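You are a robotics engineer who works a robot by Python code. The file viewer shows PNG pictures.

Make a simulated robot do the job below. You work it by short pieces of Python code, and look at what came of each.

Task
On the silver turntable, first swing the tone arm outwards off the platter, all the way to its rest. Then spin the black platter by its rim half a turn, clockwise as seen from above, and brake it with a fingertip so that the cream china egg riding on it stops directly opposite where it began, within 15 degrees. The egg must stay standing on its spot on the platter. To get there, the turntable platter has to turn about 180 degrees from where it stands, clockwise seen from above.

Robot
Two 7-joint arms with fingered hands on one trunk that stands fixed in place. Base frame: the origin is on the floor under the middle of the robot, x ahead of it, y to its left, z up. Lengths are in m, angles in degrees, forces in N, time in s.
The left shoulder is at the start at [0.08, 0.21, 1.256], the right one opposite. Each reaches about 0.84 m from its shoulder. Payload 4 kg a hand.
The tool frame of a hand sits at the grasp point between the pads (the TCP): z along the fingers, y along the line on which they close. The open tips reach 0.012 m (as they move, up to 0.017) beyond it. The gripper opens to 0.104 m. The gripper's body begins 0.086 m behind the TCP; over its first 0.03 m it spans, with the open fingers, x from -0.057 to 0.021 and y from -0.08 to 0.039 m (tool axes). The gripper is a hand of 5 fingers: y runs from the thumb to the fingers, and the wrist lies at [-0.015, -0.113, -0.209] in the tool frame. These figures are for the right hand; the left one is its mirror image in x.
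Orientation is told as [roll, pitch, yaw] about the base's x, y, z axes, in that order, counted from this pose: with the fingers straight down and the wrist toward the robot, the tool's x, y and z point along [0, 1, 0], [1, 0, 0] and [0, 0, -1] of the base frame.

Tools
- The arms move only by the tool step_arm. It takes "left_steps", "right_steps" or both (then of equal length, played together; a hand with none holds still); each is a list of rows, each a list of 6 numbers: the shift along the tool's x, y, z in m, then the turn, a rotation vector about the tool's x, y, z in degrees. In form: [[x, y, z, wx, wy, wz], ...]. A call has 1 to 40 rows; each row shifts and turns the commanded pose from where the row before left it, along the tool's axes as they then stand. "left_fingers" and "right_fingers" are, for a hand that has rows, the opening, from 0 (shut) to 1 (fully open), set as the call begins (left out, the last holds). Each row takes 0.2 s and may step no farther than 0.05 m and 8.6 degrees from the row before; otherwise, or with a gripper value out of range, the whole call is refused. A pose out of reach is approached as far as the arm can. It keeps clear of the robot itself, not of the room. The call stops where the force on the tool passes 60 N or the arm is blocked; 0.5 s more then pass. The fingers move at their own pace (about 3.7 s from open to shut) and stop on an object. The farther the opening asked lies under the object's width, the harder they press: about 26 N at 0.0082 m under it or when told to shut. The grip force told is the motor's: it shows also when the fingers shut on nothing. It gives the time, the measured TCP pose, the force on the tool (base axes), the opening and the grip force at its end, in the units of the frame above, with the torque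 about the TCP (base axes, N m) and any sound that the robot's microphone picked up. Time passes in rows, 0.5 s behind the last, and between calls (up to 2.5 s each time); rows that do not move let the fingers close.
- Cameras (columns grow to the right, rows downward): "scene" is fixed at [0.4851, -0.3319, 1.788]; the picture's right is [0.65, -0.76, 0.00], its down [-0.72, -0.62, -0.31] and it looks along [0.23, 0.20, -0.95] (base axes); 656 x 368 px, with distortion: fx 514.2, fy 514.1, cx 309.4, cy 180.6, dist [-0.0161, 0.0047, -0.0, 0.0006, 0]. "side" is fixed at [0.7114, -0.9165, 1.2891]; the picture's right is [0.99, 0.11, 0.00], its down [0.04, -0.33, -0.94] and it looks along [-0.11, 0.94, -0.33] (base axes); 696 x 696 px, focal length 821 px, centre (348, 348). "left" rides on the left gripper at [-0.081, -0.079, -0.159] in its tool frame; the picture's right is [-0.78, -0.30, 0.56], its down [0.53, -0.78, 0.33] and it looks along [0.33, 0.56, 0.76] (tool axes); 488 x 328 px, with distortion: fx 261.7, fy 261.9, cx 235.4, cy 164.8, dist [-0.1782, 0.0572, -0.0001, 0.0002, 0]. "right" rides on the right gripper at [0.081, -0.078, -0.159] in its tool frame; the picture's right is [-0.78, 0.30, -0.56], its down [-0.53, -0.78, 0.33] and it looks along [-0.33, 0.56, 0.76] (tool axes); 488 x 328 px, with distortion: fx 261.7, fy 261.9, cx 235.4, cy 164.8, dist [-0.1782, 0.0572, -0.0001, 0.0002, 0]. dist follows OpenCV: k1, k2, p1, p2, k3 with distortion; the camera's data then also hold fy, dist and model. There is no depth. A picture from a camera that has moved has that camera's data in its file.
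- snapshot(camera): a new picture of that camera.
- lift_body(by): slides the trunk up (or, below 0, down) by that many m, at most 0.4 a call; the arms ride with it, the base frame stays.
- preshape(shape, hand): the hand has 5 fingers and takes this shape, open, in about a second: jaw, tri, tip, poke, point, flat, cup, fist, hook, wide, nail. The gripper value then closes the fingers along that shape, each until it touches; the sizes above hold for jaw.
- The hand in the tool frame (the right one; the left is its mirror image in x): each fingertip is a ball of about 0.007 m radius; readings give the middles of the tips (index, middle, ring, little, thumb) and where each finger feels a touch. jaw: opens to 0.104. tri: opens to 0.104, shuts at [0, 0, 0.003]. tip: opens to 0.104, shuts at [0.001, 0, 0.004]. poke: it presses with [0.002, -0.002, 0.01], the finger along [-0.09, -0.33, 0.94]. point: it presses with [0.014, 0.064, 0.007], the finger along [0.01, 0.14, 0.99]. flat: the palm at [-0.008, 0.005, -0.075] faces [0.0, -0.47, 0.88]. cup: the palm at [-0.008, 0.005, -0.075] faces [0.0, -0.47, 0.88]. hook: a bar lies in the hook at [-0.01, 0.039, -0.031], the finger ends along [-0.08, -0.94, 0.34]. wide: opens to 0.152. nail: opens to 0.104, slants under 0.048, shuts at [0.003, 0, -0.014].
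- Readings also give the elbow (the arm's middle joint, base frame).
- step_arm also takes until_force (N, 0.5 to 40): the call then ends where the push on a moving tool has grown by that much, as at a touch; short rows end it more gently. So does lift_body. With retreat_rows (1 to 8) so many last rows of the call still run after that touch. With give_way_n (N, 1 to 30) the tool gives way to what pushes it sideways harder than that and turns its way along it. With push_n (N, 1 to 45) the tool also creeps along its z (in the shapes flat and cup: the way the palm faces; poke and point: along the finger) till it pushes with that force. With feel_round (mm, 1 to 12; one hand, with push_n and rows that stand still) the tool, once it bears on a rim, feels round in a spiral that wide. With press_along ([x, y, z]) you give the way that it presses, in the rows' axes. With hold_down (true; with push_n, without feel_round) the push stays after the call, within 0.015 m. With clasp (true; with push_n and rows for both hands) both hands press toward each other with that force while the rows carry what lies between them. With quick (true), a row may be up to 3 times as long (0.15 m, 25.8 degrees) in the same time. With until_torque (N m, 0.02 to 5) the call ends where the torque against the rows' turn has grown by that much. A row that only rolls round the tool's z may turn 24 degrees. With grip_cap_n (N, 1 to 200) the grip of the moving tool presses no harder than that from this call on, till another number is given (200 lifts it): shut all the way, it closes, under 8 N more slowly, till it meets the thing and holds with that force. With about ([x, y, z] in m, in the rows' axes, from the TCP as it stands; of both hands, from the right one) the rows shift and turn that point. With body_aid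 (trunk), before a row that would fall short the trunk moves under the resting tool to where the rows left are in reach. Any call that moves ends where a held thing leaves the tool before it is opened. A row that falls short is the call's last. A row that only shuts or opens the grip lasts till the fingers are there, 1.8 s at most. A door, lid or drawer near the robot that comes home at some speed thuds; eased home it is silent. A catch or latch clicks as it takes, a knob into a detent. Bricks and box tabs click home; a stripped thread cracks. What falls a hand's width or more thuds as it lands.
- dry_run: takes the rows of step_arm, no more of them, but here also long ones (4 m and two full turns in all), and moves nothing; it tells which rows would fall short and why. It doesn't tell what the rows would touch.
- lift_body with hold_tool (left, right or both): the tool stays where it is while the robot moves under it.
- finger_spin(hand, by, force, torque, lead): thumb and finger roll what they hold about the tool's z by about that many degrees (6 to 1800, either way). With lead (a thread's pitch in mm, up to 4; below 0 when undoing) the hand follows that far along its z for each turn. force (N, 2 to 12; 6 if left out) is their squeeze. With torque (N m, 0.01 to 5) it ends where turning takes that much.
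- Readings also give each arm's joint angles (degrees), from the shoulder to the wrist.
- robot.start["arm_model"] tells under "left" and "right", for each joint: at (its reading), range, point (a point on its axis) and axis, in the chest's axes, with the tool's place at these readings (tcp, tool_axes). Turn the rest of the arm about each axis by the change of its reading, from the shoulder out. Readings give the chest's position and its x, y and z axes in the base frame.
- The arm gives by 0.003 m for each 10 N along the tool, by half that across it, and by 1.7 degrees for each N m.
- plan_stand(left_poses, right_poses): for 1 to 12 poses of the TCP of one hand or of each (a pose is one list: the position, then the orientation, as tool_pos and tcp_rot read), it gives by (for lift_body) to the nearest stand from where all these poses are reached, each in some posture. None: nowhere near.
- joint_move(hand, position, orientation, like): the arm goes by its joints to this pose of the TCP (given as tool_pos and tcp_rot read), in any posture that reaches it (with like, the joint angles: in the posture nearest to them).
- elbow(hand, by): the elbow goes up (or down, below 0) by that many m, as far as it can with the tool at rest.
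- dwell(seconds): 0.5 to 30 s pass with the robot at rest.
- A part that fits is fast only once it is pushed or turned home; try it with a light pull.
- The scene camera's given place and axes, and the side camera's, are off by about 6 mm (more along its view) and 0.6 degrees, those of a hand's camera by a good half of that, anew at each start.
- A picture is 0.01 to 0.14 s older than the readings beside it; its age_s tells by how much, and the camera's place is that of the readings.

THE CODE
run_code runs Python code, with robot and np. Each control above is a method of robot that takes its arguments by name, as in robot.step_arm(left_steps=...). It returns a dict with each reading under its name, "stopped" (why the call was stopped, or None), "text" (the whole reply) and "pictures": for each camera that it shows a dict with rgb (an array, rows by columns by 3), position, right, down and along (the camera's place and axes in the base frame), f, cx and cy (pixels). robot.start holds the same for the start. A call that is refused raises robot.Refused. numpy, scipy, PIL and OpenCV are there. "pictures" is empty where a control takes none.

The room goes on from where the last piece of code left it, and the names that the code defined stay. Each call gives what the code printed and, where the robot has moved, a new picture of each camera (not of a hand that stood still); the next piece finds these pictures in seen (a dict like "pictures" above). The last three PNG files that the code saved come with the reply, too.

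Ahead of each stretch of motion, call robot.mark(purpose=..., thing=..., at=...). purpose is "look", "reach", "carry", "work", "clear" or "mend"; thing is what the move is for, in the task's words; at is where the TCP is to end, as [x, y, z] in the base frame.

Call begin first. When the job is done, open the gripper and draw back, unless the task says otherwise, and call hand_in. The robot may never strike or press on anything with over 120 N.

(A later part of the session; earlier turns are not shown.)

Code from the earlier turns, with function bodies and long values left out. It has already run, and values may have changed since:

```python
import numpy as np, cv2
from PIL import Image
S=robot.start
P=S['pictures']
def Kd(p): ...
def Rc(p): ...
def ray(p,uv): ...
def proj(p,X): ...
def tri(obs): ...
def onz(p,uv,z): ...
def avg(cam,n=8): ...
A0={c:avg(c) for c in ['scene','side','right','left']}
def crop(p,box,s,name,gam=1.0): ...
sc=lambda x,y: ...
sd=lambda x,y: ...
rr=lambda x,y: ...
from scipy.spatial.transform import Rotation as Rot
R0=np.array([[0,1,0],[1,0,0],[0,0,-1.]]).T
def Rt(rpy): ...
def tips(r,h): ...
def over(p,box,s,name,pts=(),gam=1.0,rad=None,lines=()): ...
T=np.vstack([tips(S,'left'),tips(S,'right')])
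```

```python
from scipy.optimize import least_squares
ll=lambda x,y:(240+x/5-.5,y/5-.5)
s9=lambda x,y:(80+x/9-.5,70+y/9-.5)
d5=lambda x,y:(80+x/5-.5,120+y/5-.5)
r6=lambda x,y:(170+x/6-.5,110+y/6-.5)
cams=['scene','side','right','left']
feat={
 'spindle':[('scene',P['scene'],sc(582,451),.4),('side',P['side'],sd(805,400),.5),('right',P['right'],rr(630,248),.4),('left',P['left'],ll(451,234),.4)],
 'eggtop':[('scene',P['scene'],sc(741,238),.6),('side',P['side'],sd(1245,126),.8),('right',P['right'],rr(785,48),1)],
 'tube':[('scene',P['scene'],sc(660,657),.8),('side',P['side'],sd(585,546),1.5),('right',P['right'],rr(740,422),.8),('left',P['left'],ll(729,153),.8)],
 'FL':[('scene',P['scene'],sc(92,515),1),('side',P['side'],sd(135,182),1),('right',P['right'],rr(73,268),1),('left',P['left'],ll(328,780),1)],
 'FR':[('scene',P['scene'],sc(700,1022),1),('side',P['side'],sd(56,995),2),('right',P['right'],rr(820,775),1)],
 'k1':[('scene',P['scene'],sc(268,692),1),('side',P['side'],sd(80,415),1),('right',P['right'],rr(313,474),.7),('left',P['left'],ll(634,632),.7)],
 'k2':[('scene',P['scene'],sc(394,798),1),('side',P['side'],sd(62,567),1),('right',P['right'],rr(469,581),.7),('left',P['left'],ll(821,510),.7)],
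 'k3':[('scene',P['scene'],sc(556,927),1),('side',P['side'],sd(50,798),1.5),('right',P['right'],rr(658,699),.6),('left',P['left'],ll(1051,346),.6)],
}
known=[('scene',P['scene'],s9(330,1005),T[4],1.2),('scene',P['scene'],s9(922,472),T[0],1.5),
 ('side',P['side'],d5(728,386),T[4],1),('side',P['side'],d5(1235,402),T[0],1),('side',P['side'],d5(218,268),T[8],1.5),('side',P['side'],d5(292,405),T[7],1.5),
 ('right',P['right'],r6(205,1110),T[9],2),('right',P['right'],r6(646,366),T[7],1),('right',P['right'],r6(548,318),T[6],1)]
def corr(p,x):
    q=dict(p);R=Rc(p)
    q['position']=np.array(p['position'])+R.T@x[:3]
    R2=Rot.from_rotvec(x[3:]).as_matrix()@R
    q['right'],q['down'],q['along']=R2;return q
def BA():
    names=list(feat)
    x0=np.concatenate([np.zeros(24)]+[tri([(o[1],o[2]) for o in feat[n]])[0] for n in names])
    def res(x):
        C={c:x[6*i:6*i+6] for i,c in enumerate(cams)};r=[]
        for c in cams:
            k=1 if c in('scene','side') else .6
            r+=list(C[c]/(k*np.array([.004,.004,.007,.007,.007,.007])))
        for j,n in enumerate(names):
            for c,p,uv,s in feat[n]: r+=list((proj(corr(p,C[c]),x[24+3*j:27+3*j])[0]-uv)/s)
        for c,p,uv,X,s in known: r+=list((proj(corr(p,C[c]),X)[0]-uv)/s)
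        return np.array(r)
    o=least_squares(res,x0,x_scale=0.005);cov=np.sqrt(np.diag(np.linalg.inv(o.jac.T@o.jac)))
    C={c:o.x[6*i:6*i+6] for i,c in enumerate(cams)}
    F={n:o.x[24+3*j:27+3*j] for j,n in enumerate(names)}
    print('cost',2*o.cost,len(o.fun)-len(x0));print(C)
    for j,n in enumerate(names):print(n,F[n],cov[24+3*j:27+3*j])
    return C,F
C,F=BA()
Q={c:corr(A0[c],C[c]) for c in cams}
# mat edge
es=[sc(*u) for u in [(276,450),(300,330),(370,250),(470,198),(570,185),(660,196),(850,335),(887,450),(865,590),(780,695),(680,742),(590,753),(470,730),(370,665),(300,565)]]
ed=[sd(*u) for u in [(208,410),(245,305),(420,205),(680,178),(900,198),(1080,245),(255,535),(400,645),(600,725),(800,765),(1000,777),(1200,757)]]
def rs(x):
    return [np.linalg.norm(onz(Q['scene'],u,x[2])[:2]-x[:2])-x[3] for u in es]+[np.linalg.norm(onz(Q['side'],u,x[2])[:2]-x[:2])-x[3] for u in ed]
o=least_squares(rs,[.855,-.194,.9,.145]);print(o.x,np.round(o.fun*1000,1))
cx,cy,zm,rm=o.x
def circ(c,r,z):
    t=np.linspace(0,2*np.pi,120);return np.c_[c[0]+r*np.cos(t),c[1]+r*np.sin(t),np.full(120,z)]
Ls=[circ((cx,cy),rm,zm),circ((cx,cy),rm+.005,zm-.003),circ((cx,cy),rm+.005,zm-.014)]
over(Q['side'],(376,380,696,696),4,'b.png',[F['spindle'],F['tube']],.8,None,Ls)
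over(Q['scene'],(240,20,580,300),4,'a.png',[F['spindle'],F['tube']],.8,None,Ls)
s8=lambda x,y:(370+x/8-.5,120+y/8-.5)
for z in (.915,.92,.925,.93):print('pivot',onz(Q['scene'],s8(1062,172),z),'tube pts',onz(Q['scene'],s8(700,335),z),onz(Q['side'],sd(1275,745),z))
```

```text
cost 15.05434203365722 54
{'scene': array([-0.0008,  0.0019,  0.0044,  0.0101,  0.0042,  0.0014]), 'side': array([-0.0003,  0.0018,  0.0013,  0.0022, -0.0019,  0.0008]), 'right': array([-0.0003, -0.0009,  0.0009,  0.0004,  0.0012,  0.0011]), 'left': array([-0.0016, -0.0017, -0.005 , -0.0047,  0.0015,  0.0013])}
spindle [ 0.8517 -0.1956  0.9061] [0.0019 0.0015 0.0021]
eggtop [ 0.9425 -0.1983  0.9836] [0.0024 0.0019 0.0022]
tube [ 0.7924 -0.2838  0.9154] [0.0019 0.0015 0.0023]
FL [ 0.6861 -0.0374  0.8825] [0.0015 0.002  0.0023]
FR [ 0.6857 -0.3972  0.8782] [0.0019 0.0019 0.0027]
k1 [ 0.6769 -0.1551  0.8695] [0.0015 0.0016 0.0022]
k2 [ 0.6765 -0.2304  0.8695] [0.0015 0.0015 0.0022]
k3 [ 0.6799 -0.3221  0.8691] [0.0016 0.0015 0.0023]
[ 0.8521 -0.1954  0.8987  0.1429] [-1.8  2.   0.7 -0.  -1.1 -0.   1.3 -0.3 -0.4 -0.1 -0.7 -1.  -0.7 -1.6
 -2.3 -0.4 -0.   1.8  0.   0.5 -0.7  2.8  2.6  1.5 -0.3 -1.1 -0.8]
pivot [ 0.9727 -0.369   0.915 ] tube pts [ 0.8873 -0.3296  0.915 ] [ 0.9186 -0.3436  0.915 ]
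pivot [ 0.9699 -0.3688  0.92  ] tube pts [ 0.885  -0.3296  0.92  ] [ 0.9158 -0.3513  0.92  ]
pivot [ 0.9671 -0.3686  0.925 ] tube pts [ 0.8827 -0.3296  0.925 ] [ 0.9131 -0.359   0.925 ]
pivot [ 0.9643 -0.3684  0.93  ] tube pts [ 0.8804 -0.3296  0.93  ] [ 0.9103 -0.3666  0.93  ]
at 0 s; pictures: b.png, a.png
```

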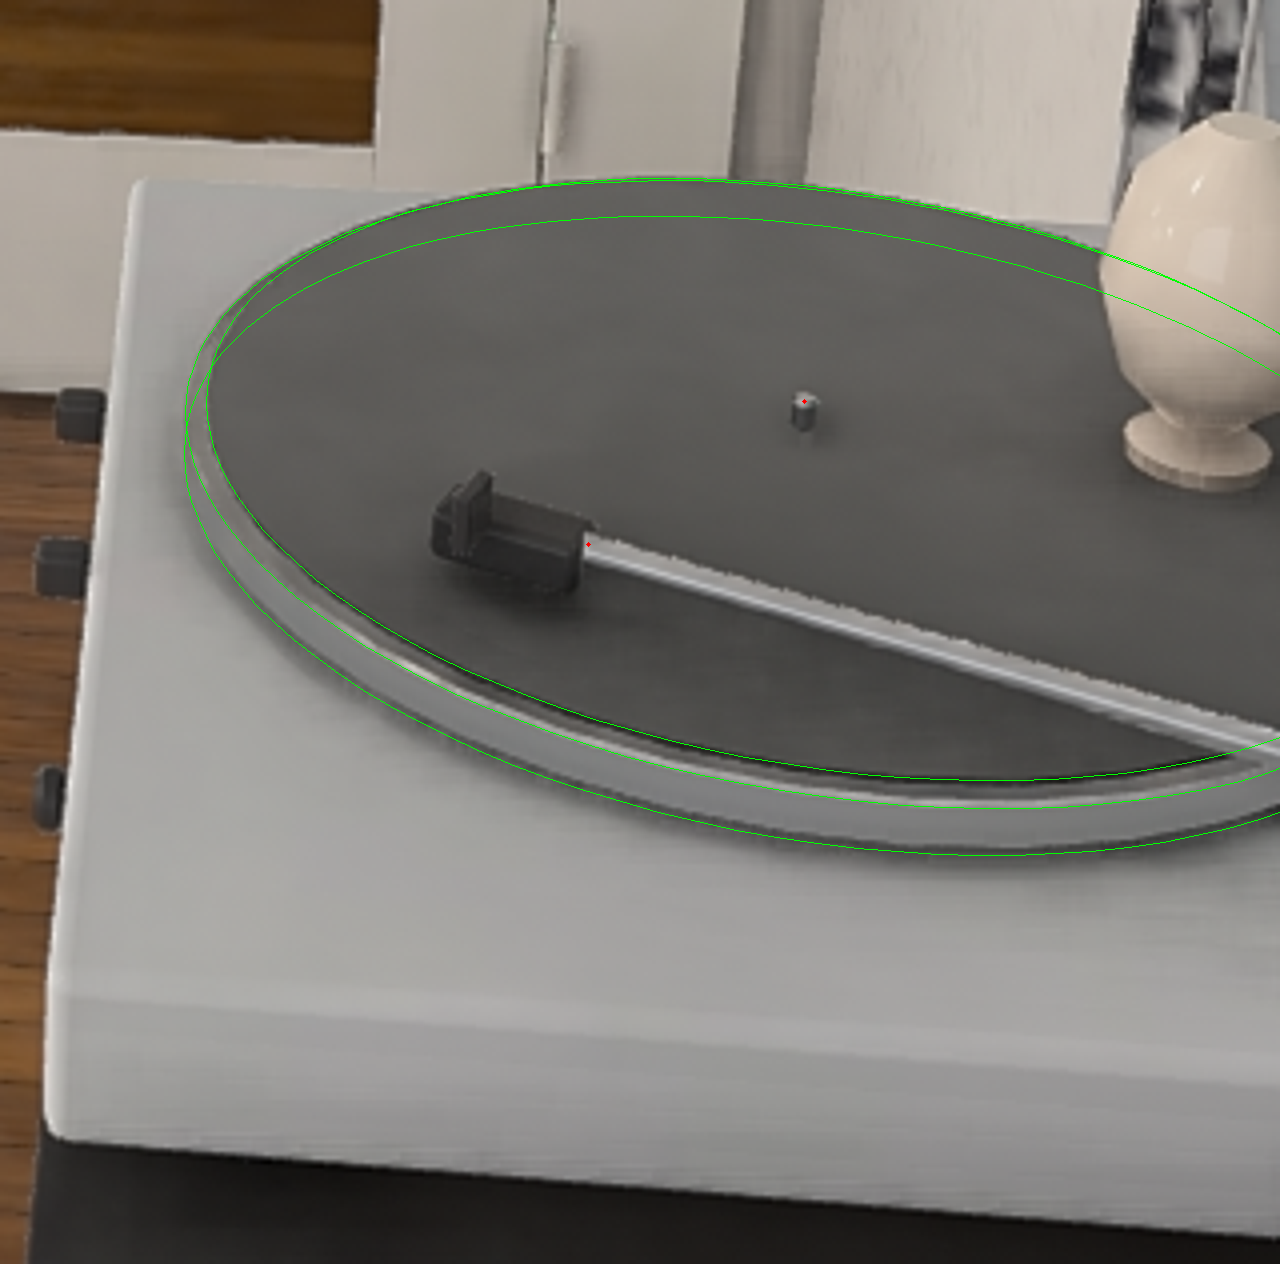

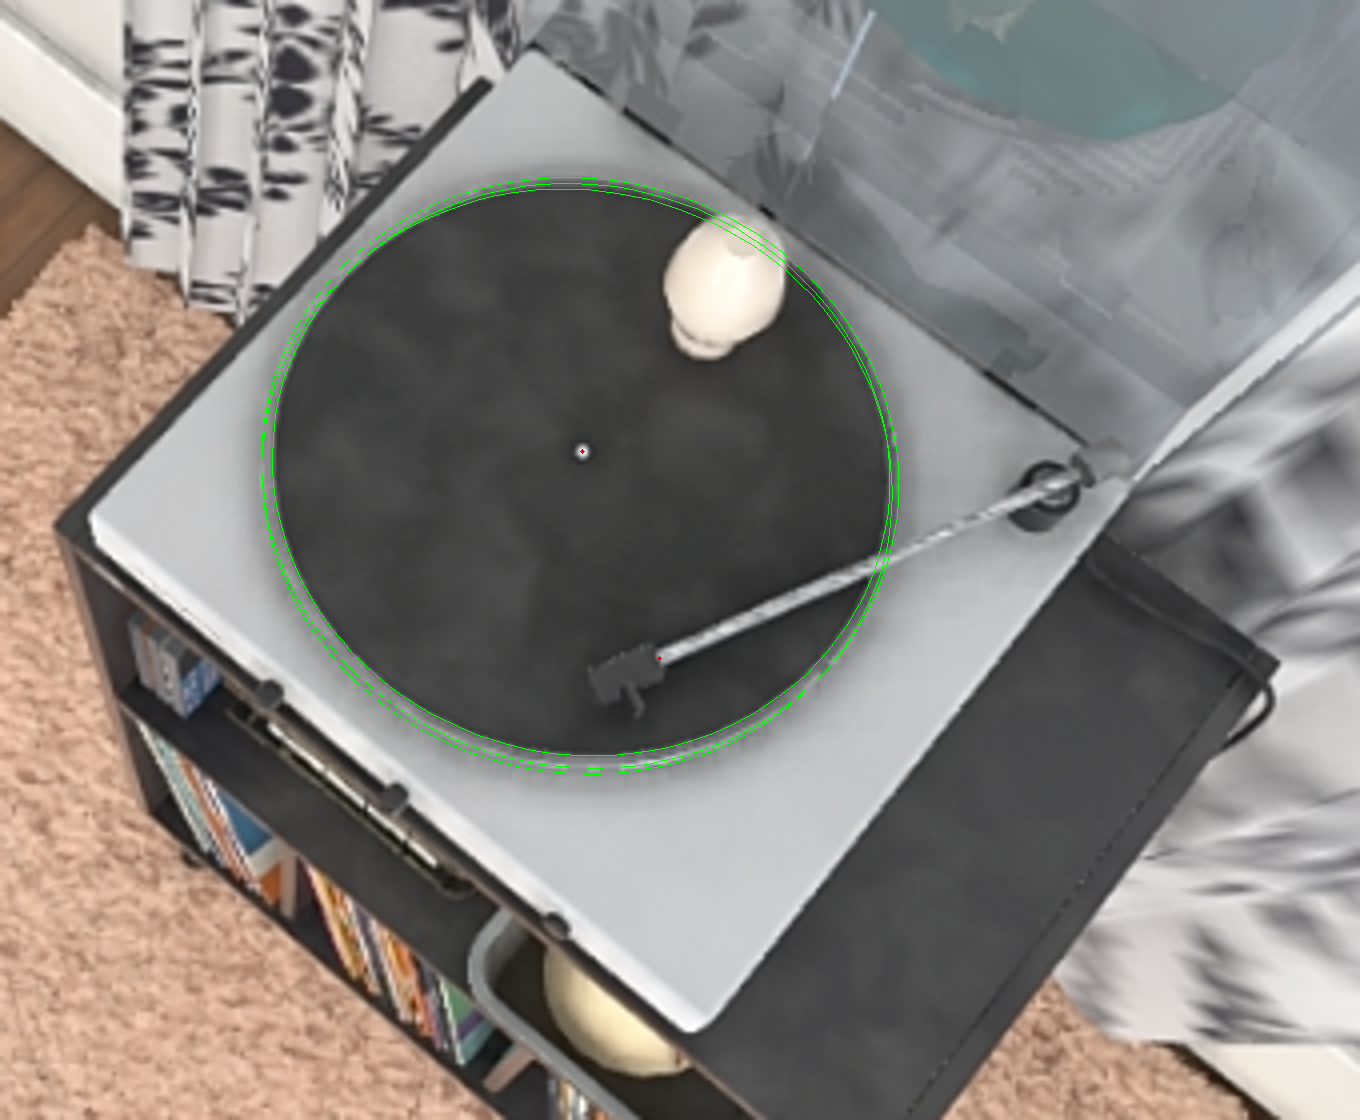

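```python
ctr=np.array([0.852,-0.1955]);piv=np.array([0.9727,-0.369])
d10=lambda x,y:(465+x/10-.5,470+y/10-.5)
print('head corners')
for n,a,b in [('in-front top',s8(138,540),d10(255,312)),('in-back top',s8(262,485),d10(600,405)),('out-back top',s8(293,555),d10(545,480)),('out-front top',s8(170,608),d10(192,388)),('lift in top',s8(220,565),d10(322,278)),('lift out top',s8(245,615),d10(258,345))]:
    print(n,tri([(Q['scene'],a),(Q['side'],b)]))
print('egg base',onz(Q['side'],sd(1198,455),0.9005))
tipc=np.array([0.0026,0.0003,0.0034])
def pose(tip,rpy): return list(np.array(tip)-Rt(rpy)@tipc)+list(rpy)
def rim(a,r=0.14,z=0.9057): return np.array([ctr[0]+r*np.cos(np.radians(a)),ctr[1]+r*np.sin(np.radians(a)),z])
print(Rt([0,-30,0]))
for t in (20,30,35,40):
    ps=[pose(rim(-90),[0,-t,-5]),pose(rim(-135),[0,-t,-5]),pose(rim(-180),[0,-t,0]),pose(rim(-225),[0,-t,5]),pose(rim(-270),[0,-t,8]),pose([0.785,-0.258,0.913],[0,-t,0]),pose([0.755,-0.36,0.913],[0,-t,0])]
    print(t,robot.plan_stand(right_poses=ps)['text'])
    for p in ps:
        w=np.array(p[:3])+Rt(p[3:])@np.array([-0.015,-0.113,-0.209]);print('   wrist',w,np.linalg.norm(w[:2]-[0.08,-0.21]))
```

```text
head corners
in-front top (array([ 0.7663, -0.2639,  0.9171]), [array([-0.3,  0.4]), array([ 0.9, -0.2])])
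in-back top (array([ 0.7947, -0.2768,  0.9169]), [array([-0.1,  0.1]), array([ 0.2, -0.1])])
out-back top (array([ 0.7875, -0.2917,  0.9175]), [array([ 0.3, -0.5]), array([-1.2,  0.4])])
out-front top (array([ 0.7594, -0.2787,  0.9173]), [array([-0.,  0.]), array([-0.,  0.])])
lift in top (array([ 0.7697, -0.2818,  0.9306]), [array([-0.1,  0.1]), array([ 0.1, -0. ])])
lift out top (array([ 0.764 , -0.2928,  0.9302]), [array([-0.2,  0.2]), array([ 0.5, -0.1])])
egg base [ 0.942  -0.2015  0.9005]
[[ 0.     0.866  0.5  ]
 [ 1.     0.     0.   ]
 [ 0.     0.5   -0.866]]
20 by: None
   wrist [ 0.672  -0.3374  1.0665] 0.6055925640235582
   wrist [ 0.573  -0.2964  1.0665] 0.5005565115156282
   wrist [ 0.5329 -0.2131  1.0665] 0.45289835719138777
   wrist [ 0.5761 -0.1296  1.0665] 0.5025731647464933
   wrist [ 0.6771 -0.0979  1.0665] 0.6075204450358539
   wrist [ 0.6059 -0.2756  1.0738] 0.5299634733635472
   wrist [ 0.5759 -0.3776  1.0738] 0.5234447614048688
30 by: None
   wrist [ 0.6469 -0.3352  1.033 ] 0.5805884360461814
   wrist [ 0.5479 -0.2942  1.033 ] 0.4754467394986056
   wrist [ 0.5077 -0.2131  1.033 ] 0.4276905566570135
   wrist [ 0.551  -0.1318  1.033 ] 0.4774360034348134
   wrist [ 0.6521 -0.1014  1.033 ] 0.5823398759501337
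   wrist [ 0.5807 -0.2756  1.0403] 0.5049585559521345
   wrist [ 0.5507 -0.3776  1.0403] 0.49962864602041324
35 by: None
   wrist [ 0.6366 -0.3343  1.0147] 0.5703603509572137
   wrist [ 0.5377 -0.2933  1.0147] 0.4651733088980632
   wrist [ 0.4974 -0.2131  1.0147] 0.4173739509176817
   wrist [ 0.5407 -0.1327  1.0147] 0.4671505008024811
   wrist [ 0.6419 -0.1028  1.0147] 0.572035100894782
   wrist [ 0.5704 -0.2756  1.022 ] 0.4947309176679736
   wrist [ 0.5404 -0.3776  1.022 ] 0.4899217637526726
40 by: -0.2
   wrist [ 0.628  -0.3336  0.9956] 0.5617542444567275
   wrist [ 0.529  -0.2926  0.9956] 0.45652803856533525
   wrist [ 0.4887 -0.2131  0.9956] 0.4086908335198278
   wrist [ 0.5321 -0.1335  0.9956] 0.4584946438105666
   wrist [ 0.6333 -0.104   0.9956] 0.5633622736182191
   wrist [ 0.5617 -0.2756  1.0029] 0.4861255933835645
   wrist [ 0.5317 -0.3776  1.0029] 0.48177146860798087
at 0 s; pictures: scene, side
```

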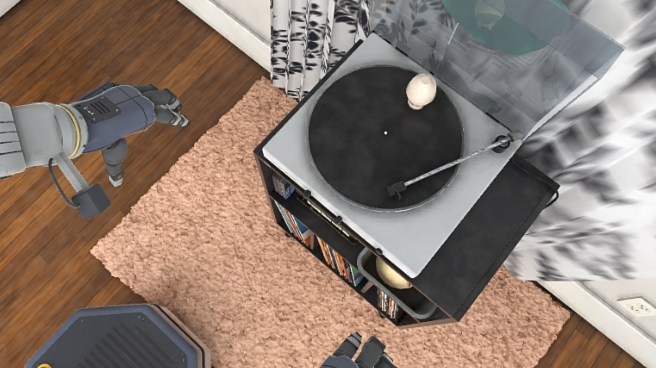

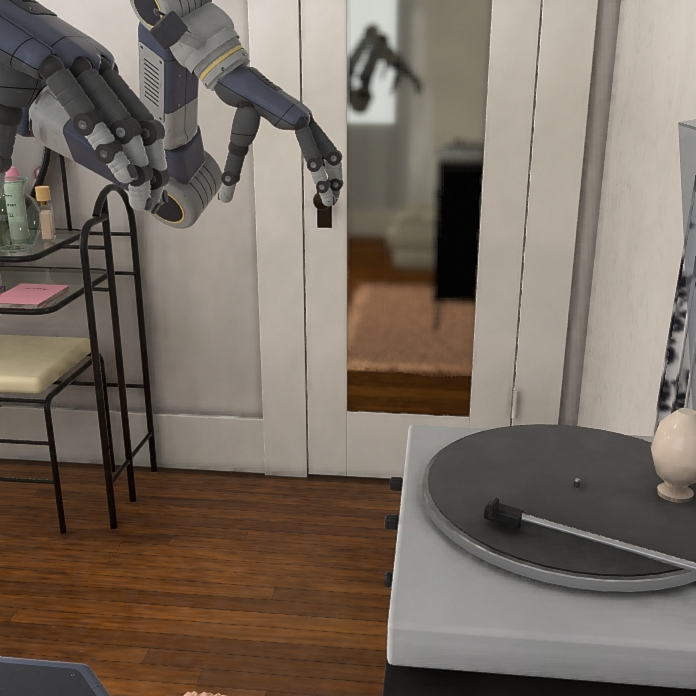

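```python
robot.mark(purpose='reach',thing='tone arm',at=[0.787,-0.255,0.916])
r=robot.preshape(shape='poke',hand='right');print(r['text'])
last=r
ps=corr(robot.snapshot(camera='side')['pictures']['side'],C['side'])
rr_=robot.snapshot(camera='right');print({k:v for k,v in rr_.items() if k!='pictures'})
over(ps,(0,0,240,260),4,'a.png',tips(r,'right'),.7,.007)
```

```text
clock: 1.6
left_tool_pos: [0.5284, -0.005, 1.1422]
left_tcp_rot: [0.1, 0.1, 0.1]
left_ft_force: [0.4, 0.5, -0.4]
left_torque: [0.01, -0.02, -0.01]
left_grip_width: 0.1035
left_grasp_force: 0.1
left_shape: jaw
left_fingertips: [[-0.0069, 0.0573, 0.0028], [0.0111, 0.0593, 0.0048], [0.0281, 0.0593, -0.0003], [0.043, 0.0573, -0.0189], [0.0001, -0.0584, 0.0027]]
left_joint angles: [-5.5, 66.6, -36.0, 89.7, 15.7, -115.5, 43.1]
left_elbow: [0.3477, 0.1963, 1.1209]
right_tool_pos: [0.4573, -0.372, 1.2004]
right_tcp_rot: [0.1, 0.1, 0.0]
right_ft_force: [0.3, -0.9, 0.7]
right_torque: [-0.01, -0.02, -0.01]
right_grip_width: 0.0
right_grasp_force: 0.1
right_shape: poke
right_fingertips: [[0.0017, 0.0066, 0.0048], [-0.0089, -0.0028, -0.0406], [-0.0249, -0.0071, -0.0508], [-0.0377, -0.0096, -0.0572], [0.0101, -0.0002, -0.0388]]
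right_joint angles: [65.6, 76.1, -37.4, 101.3, 66.4, -108.3, 15.2]
right_elbow: [0.1854, -0.4778, 1.1688]
trunk travel left (down, up): [-0.631, 0.209]
chest position: [0.003, -0.0014, 1.2556]
chest axes: [[1.0, 0.0, -0.0026], [0.0, 1.0, 0.0013], [0.0026, -0.0013, 1.0]]
{'stopped': None, 'text': 'taken', 'taken': ''}
at 2 s; pictures: scene, right, side, a.png
```

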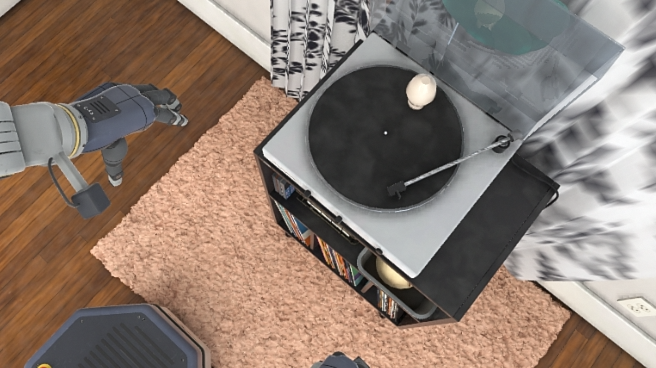

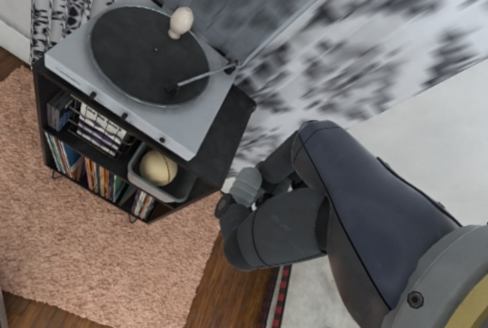

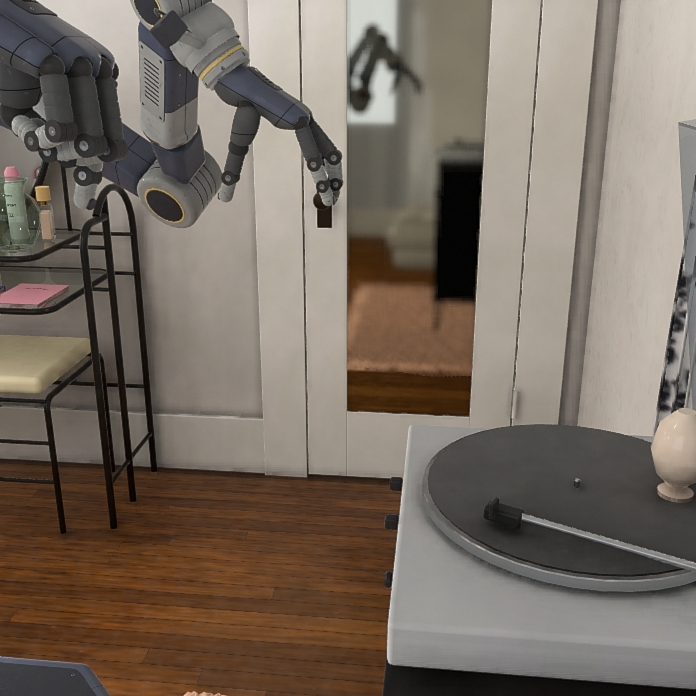

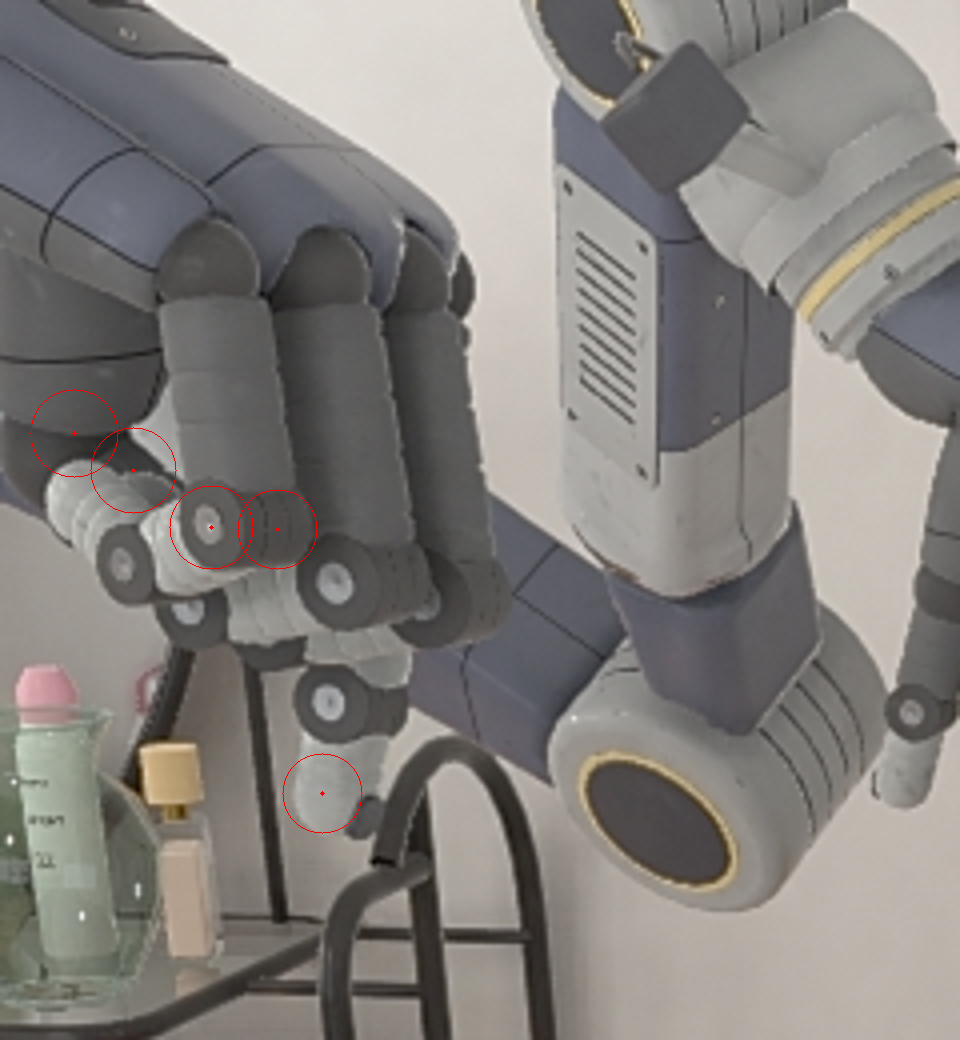

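```python
def snap(c): return corr(robot.snapshot(camera=c)['pictures'][c],C[c])
ps=snap('side');pr=snap('right')
over(ps,(0,0,160,230),5,'a.png',tips(r,'right'),.6,.007)
over(pr,(190,110,350,290),6,'b.png',tips(r,'right'),.6,.007)
tipc=np.array([0.002,0.003,0.004])
cmdP=np.array(r['right_tool_pos'],float);cmdR=Rt(r['right_tcp_rot'])
def rows_from(poses,P0=None,R0_=None):
    p=cmdP.copy() if P0 is None else P0;R=cmdR.copy() if R0_ is None else R0_;out=[]
    for q,Rq in poses:
        out.append([float(v) for v in np.r_[R.T@(q-p),Rot.from_matrix(R.T@Rq).as_rotvec(degrees=True)]]);p,R=q,Rq
    return out
def tp(tip,rpy):
    R=Rt(rpy);return (np.array(tip)-R@tipc,R)
for t in (20,25,30):
    o=[0,-t,0]
    path=[tp([0.785,-0.255,0.96],o),tp([0.785,-0.255,0.913],o),tp([0.76,-0.31,0.913],o),tp([0.755,-0.38,0.913],o),tp(rim(-125),o),tp(rim(-115),o),tp(rim(-105),o),tp(rim(-150),o),tp(rim(-180),o),tp(rim(-210),o),tp(rim(-240),o),tp(rim(-250),o)]
    print(t,robot.dry_run(right_steps=rows_from(path))['text'])
```

```text
20 every row is in reach
right fingertips at the last pose, as now bent (base frame): [[0.807, -0.064, 0.907], [0.782, -0.074, 0.947], [0.774, -0.09, 0.955], [0.771, -0.103, 0.96], [0.785, -0.055, 0.946]]
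25 every row is in reach
right fingertips at the last pose, as now bent (base frame): [[0.807, -0.064, 0.907], [0.778, -0.074, 0.944], [0.77, -0.09, 0.952], [0.766, -0.103, 0.956], [0.782, -0.055, 0.944]]
30 every row is in reach
right fingertips at the last pose, as now bent (base frame): [[0.807, -0.064, 0.907], [0.775, -0.074, 0.942], [0.767, -0.09, 0.949], [0.762, -0.103, 0.953], [0.779, -0.055, 0.942]]
at 2 s; pictures: scene, side, a.png, b.png
```

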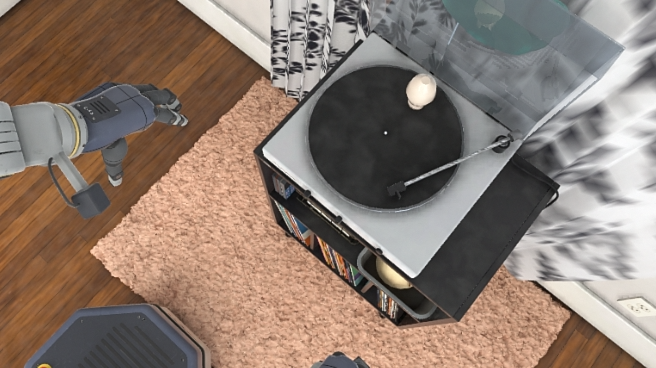

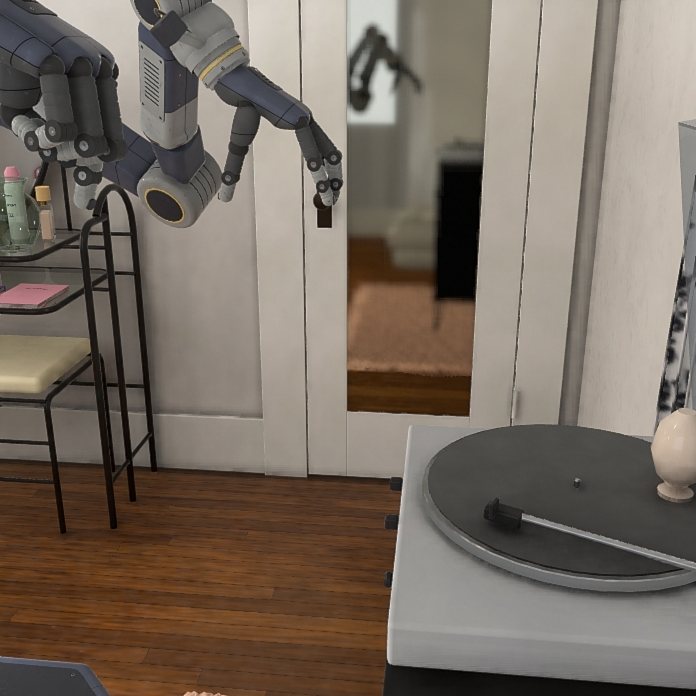

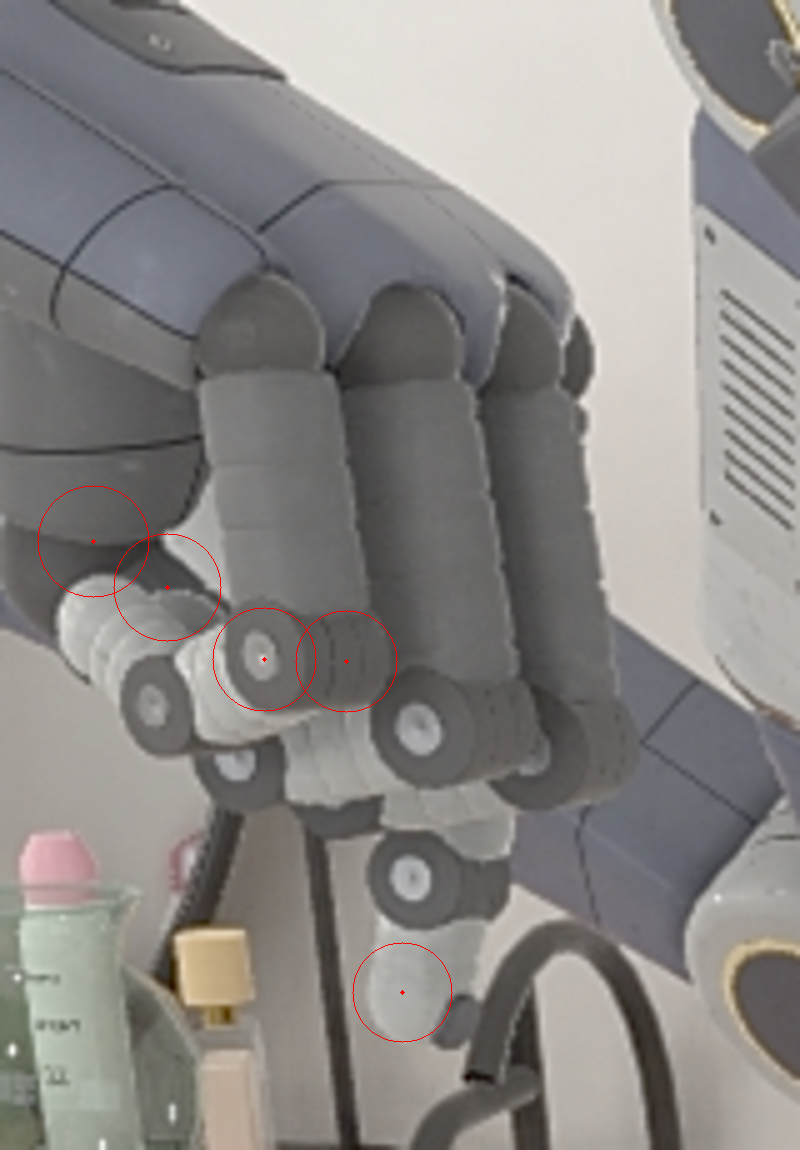

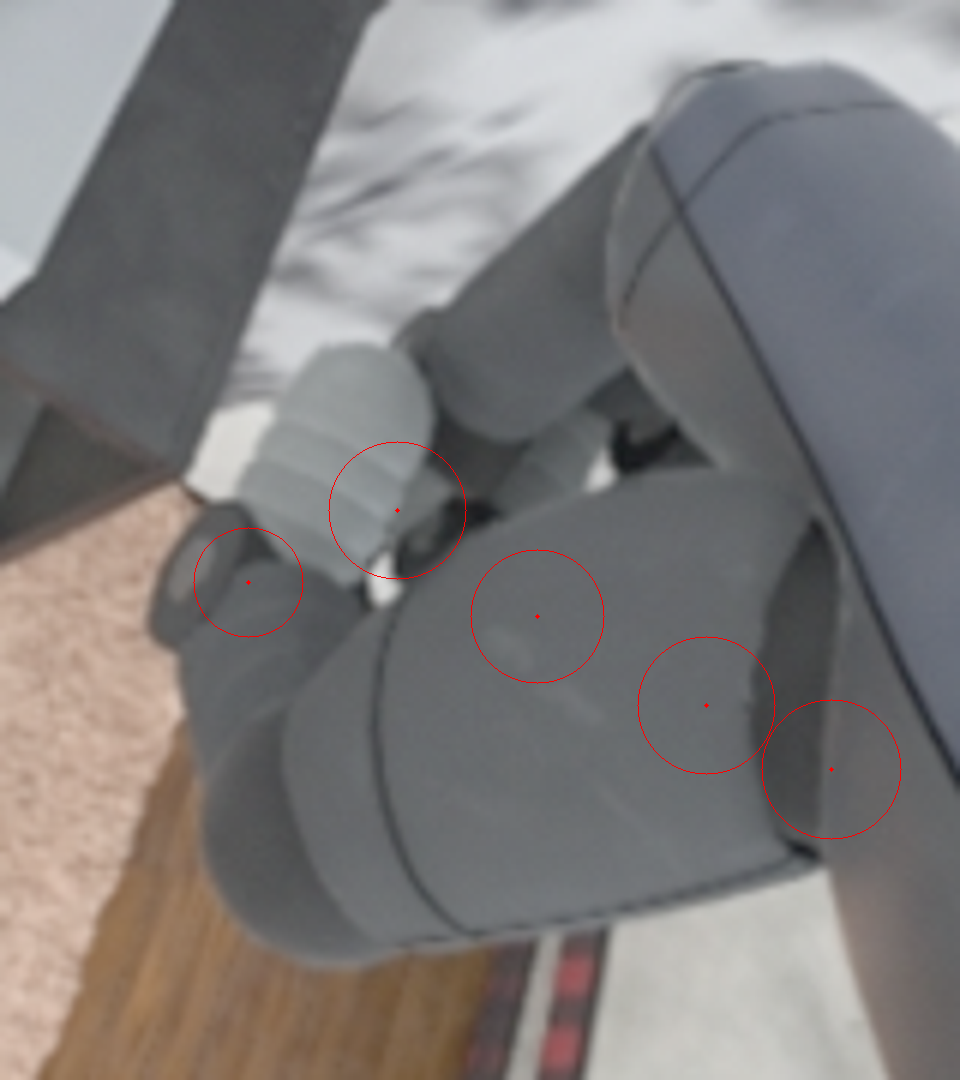

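```python
def go(poses,**kw):
    global cmdP,cmdR,last
    rows=rows_from(poses)
    last=robot.step_arm(right_steps=rows,**kw)
    if last['stopped']: cmdP=np.array(last['right_tool_pos'],float);cmdR=Rt(last['right_tcp_rot'])
    else: cmdP,cmdR=poses[-1]
    print('\n'.join(l for l in last['text'].split('\n') if not l.startswith('left')));print('aim',poses[-1][0],'tip',tips(last,'right')[0])
    return last
def armpt(phi,off,z,L=0.216):
    a=np.radians(phi);u=np.array([np.cos(a),np.sin(a)]);n=np.array([u[1],-u[0]])
    return np.r_[piv+L*u+off*n,z]
def bez(c,s):
    c=[np.array(x,float) for x in c]
    while len(c)>1:c=[a*(1-s)+b*s for a,b in zip(c,c[1:])]
    return c[0]
oA=np.array([-18,-24,0.])
t0=cmdP+cmdR@tipc;t1=armpt(154.7,0.025,0.918)
N=18;path=[]
for i in range(1,N+1):
    s=(1-np.cos(np.pi*i/N))/2
    path.append(tp(bez([t0,t0+[.15,.05,-.08],t1+[-.01,0,.09],t1],s),oA*min(1,s/0.9)))
rows=np.array(rows_from(path));print(np.linalg.norm(rows[:,:3],axis=1).max(),np.linalg.norm(rows[:,3:],axis=1).max())
d=robot.dry_run(right_steps=rows.tolist());print(d['text'])
if 'every row is in reach' in d['text']:
    robot.mark(purpose='reach',thing='tone arm',at=[float(v) for v in path[-1][0]])
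    r=go(path)
    ps=snap('side');pr=snap('right')
    over(ps,(400,400,620,580),6,'a.png',tips(r,'right'),.6,.007)
    over(pr,(60,20,360,260),4,'b.png',list(tips(r,'right')[:1])+[F['spindle'],F['tube'],F['eggtop']],.6,.007,[circ(ctr,.142,.8987)])
```

```text
0.04429661306154192 2.8940654009037377
every row is in reach
right fingertips at the last pose, as now bent (base frame): [[0.791, -0.254, 0.92], [0.762, -0.25, 0.958], [0.753, -0.262, 0.97], [0.747, -0.273, 0.978], [0.768, -0.233, 0.953]]
clock: 6.3
right_tool_pos: [0.7832, -0.2529, 0.92]
right_tcp_rot: [-18.0, -24.0, -0.3]
right_ft_force: [0.6, -0.2, 0.0]
right_torque: [0.01, 0.0, -0.02]
right_grip_width: 0.0
right_grasp_force: 0.0
right_shape: poke
right_fingertips: [[0.0028, 0.0006, 0.0026], [-0.0089, -0.003, -0.0474], [-0.0249, -0.0076, -0.055], [-0.0374, -0.0093, -0.0608], [0.0068, -0.0028, -0.0407]]
right_joint angles: [18.9, 58.7, -63.7, 41.4, -5.4, -37.1, 48.2]
right_elbow: [0.3127, -0.3081, 1.093]
right joints allow a turn about the tool's z of: [50.0, -30.0]
trunk travel left (down, up): [-0.631, 0.209]
chest position: [0.0052, -0.0005, 1.2561]
chest axes: [[1.0, 0.0, -0.0034], [0.0, 1.0, 0.0006], [0.0034, -0.0006, 1.0]]
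aim [ 0.7836 -0.2548  0.9208] tip [ 0.7851 -0.2511  0.9172]
at 6 s; pictures: scene, right, side, a.png, b.png
```

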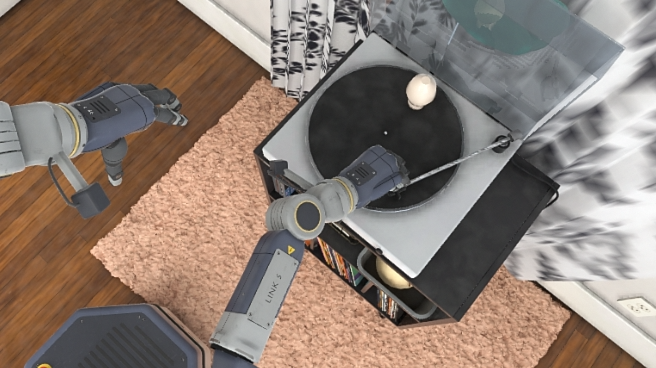

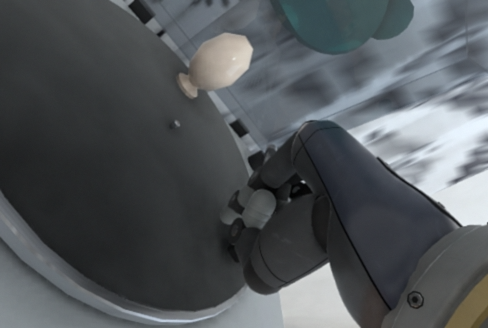

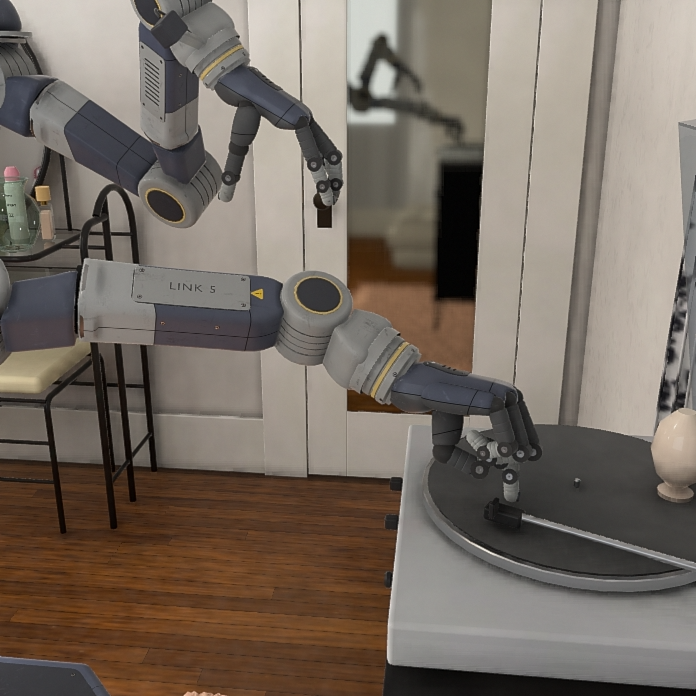

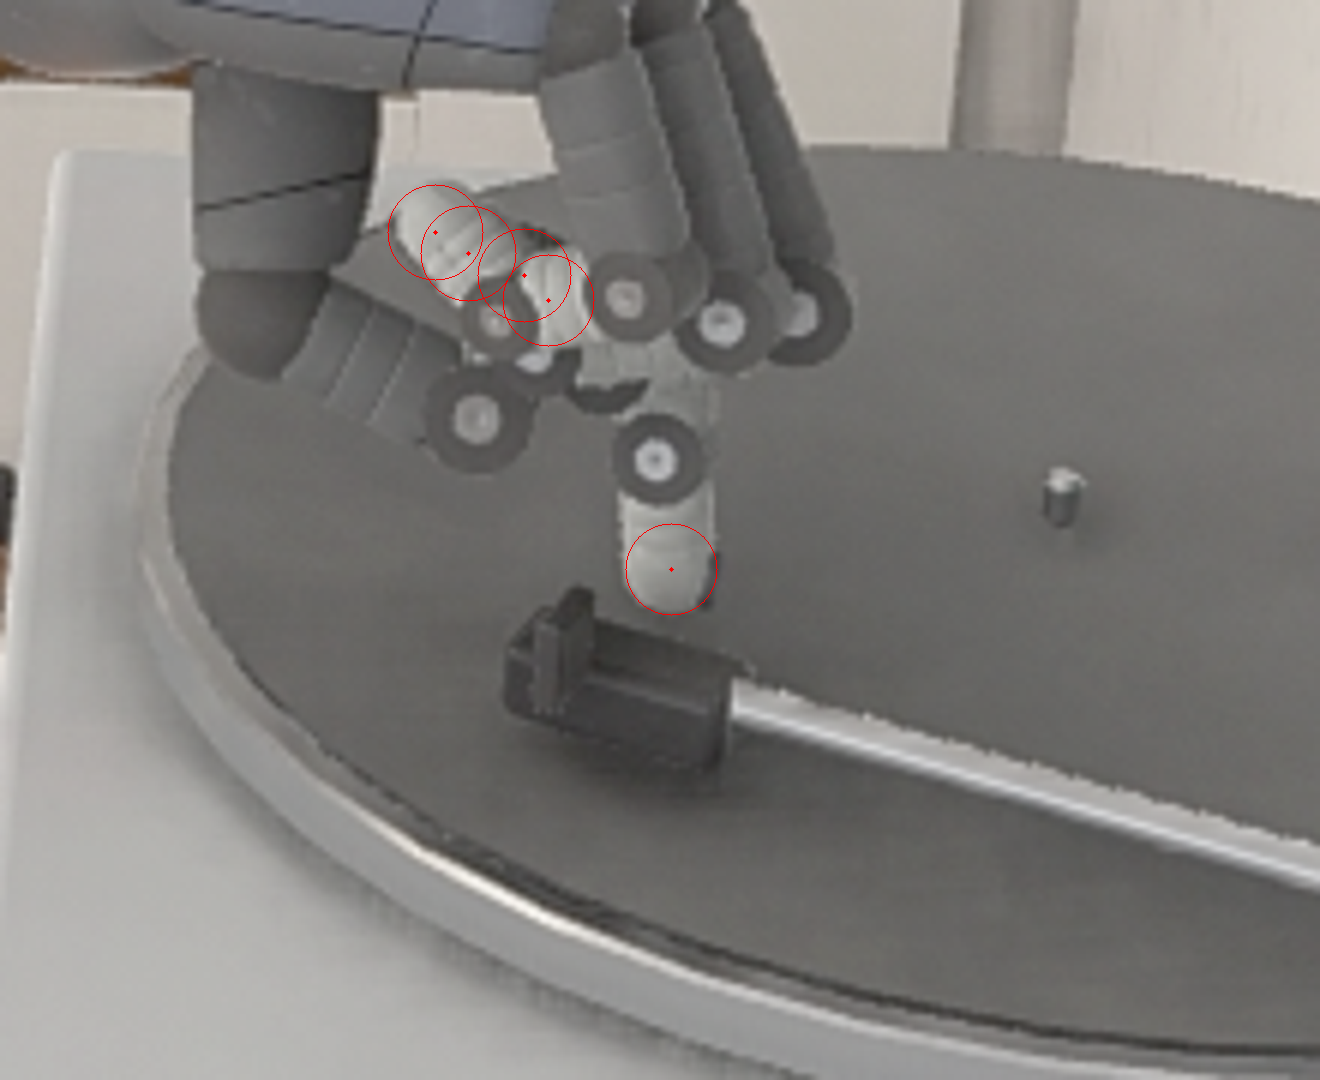

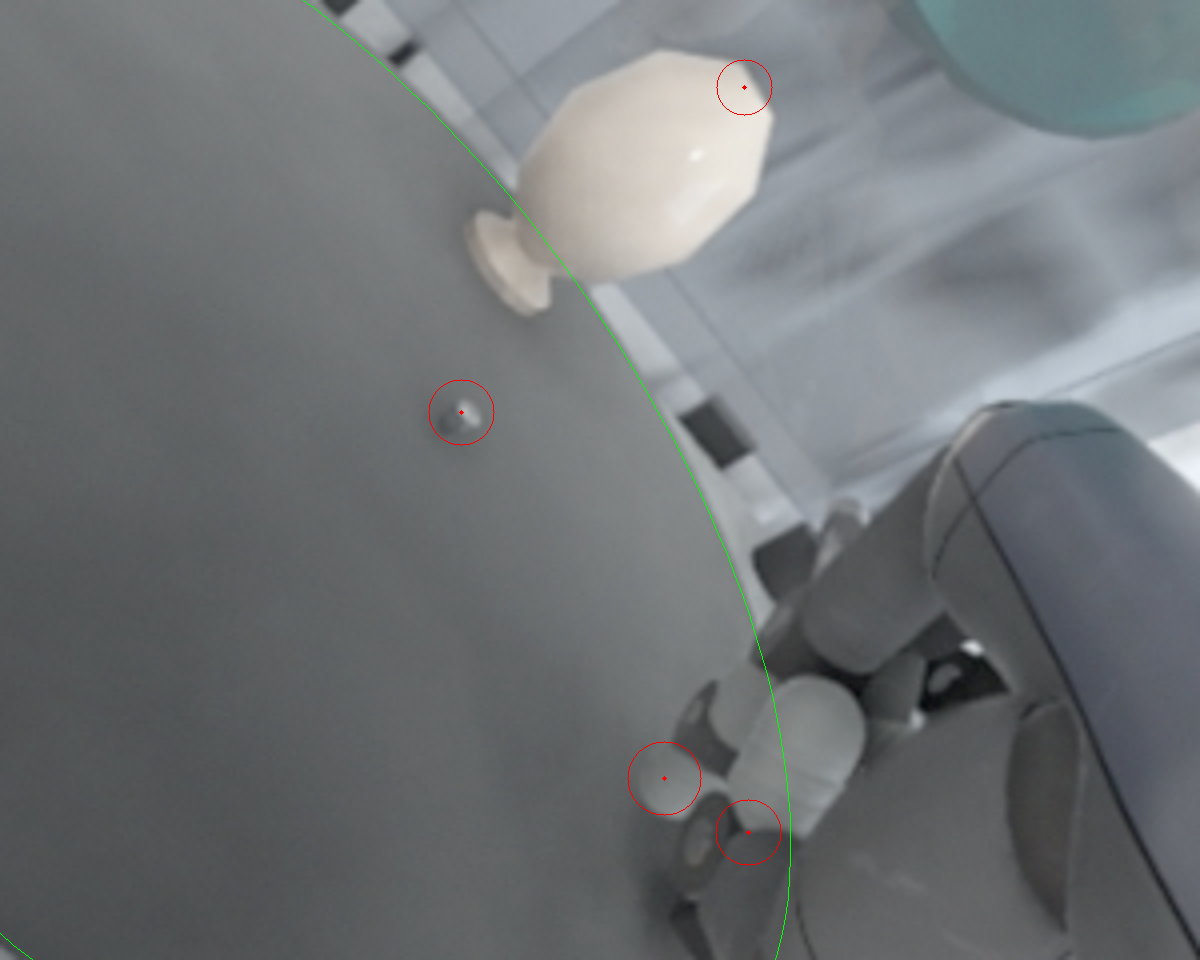

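```python
d6=lambda x,y:(400+x/6-.5,400+y/6-.5);r4=lambda x,y:(60+x/4-.5,20+y/4-.5)
totool=lambda X,r:Rt(r['right_tcp_rot']).T@(X-np.array(r['right_tool_pos']))
for n,a,b in [('IP',d6(478,418),r4(735,850)),('MCP',d6(263,310),(266,268))]:
    X,e=tri([(ps,a),(pr,b)]);print(n,X,totool(X,r),e)
ps1,pr1,r1=ps,pr,r
tipc=np.array([0.0028,0.0006,0.0026])
path=[tp(armpt(154.7,0.024,0.9145),oA),tp(armpt(154.7,0.020,0.9128),oA),tp(armpt(154.7,0.016,0.9125),oA)]
phi=154.7
for st in [0.7,0.9,1.1]+[1.28]*13+[1.0,0.8]+[0.6]*19:
    phi+=st;path.append(tp(armpt(phi,0.015,0.9125),oA))
print(len(path),phi)
robot.mark(purpose='work',thing='tone arm',at=[float(v) for v in tp(armpt(180,0.015,0.9125),oA)[0]])
r=go(path,until_force=4)
ps=snap('side');pr=snap('right');pc=snap('scene')
over(ps,(376,430,696,696),4,'a.png',tips(r,'right')[:1],.7,.007)
over(pc,(340,110,560,300),6,'b.png',tips(r,'right')[:1],.7,.007,[np.array([armpt(180,0,.915,0),armpt(180,0,.915,.23)])])
```

```text
IP [ 0.7559 -0.2425  0.9363] [ 0.0017 -0.0183 -0.0279] [array([ 0.1, -0.1]), array([-0.1,  0.2])]
MCP [ 0.7239 -0.2376  0.9506] [-0.0019 -0.0418 -0.0542] [array([ 0.9, -0.5]), array([-0.4,  2. ])]
40 187.2399999999999
clock: 13.2
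right_tool_pos: [0.752, -0.3548, 0.9162]
right_tcp_rot: [-17.9, -24.0, -0.1]
right_ft_force: [0.4, 3.0, 0.2]
right_torque: [0.02, 0.02, -0.01]
right_grip_width: 0.0
right_grasp_force: 0.1
right_shape: poke
right_fingertips: [[0.0017, 0.0015, 0.0031], [-0.0089, -0.003, -0.0474], [-0.0249, -0.0076, -0.055], [-0.0374, -0.0093, -0.0608], [0.0068, -0.0028, -0.0407]]
right_touch: [[-0.0033, 0.003, 0.0097], -, -, -, -]
right_joint angles: [35.6, 56.8, -68.6, 48.7, 2.9, -30.6, 38.2]
right_elbow: [0.2719, -0.3702, 1.0862]
right joints allow a turn about the tool's z of: [70.0, -10.0]
trunk travel left (down, up): [-0.631, 0.209]
chest position: [0.005, -0.0004, 1.2561]
chest axes: [[1.0, 0.0, -0.0033], [0.0, 1.0, 0.0005], [0.0033, -0.0005, 1.0]]
stopped in row 31 (right hand): the force on the tool changed by as much as was asked; the commanded pose now lies on the row's line, as far along as the tool got
aim [ 0.7546 -0.3832  0.9153] tip [ 0.7548 -0.3541  0.9136]
at 13 s; pictures: scene, right, side, a.png, b.png
```

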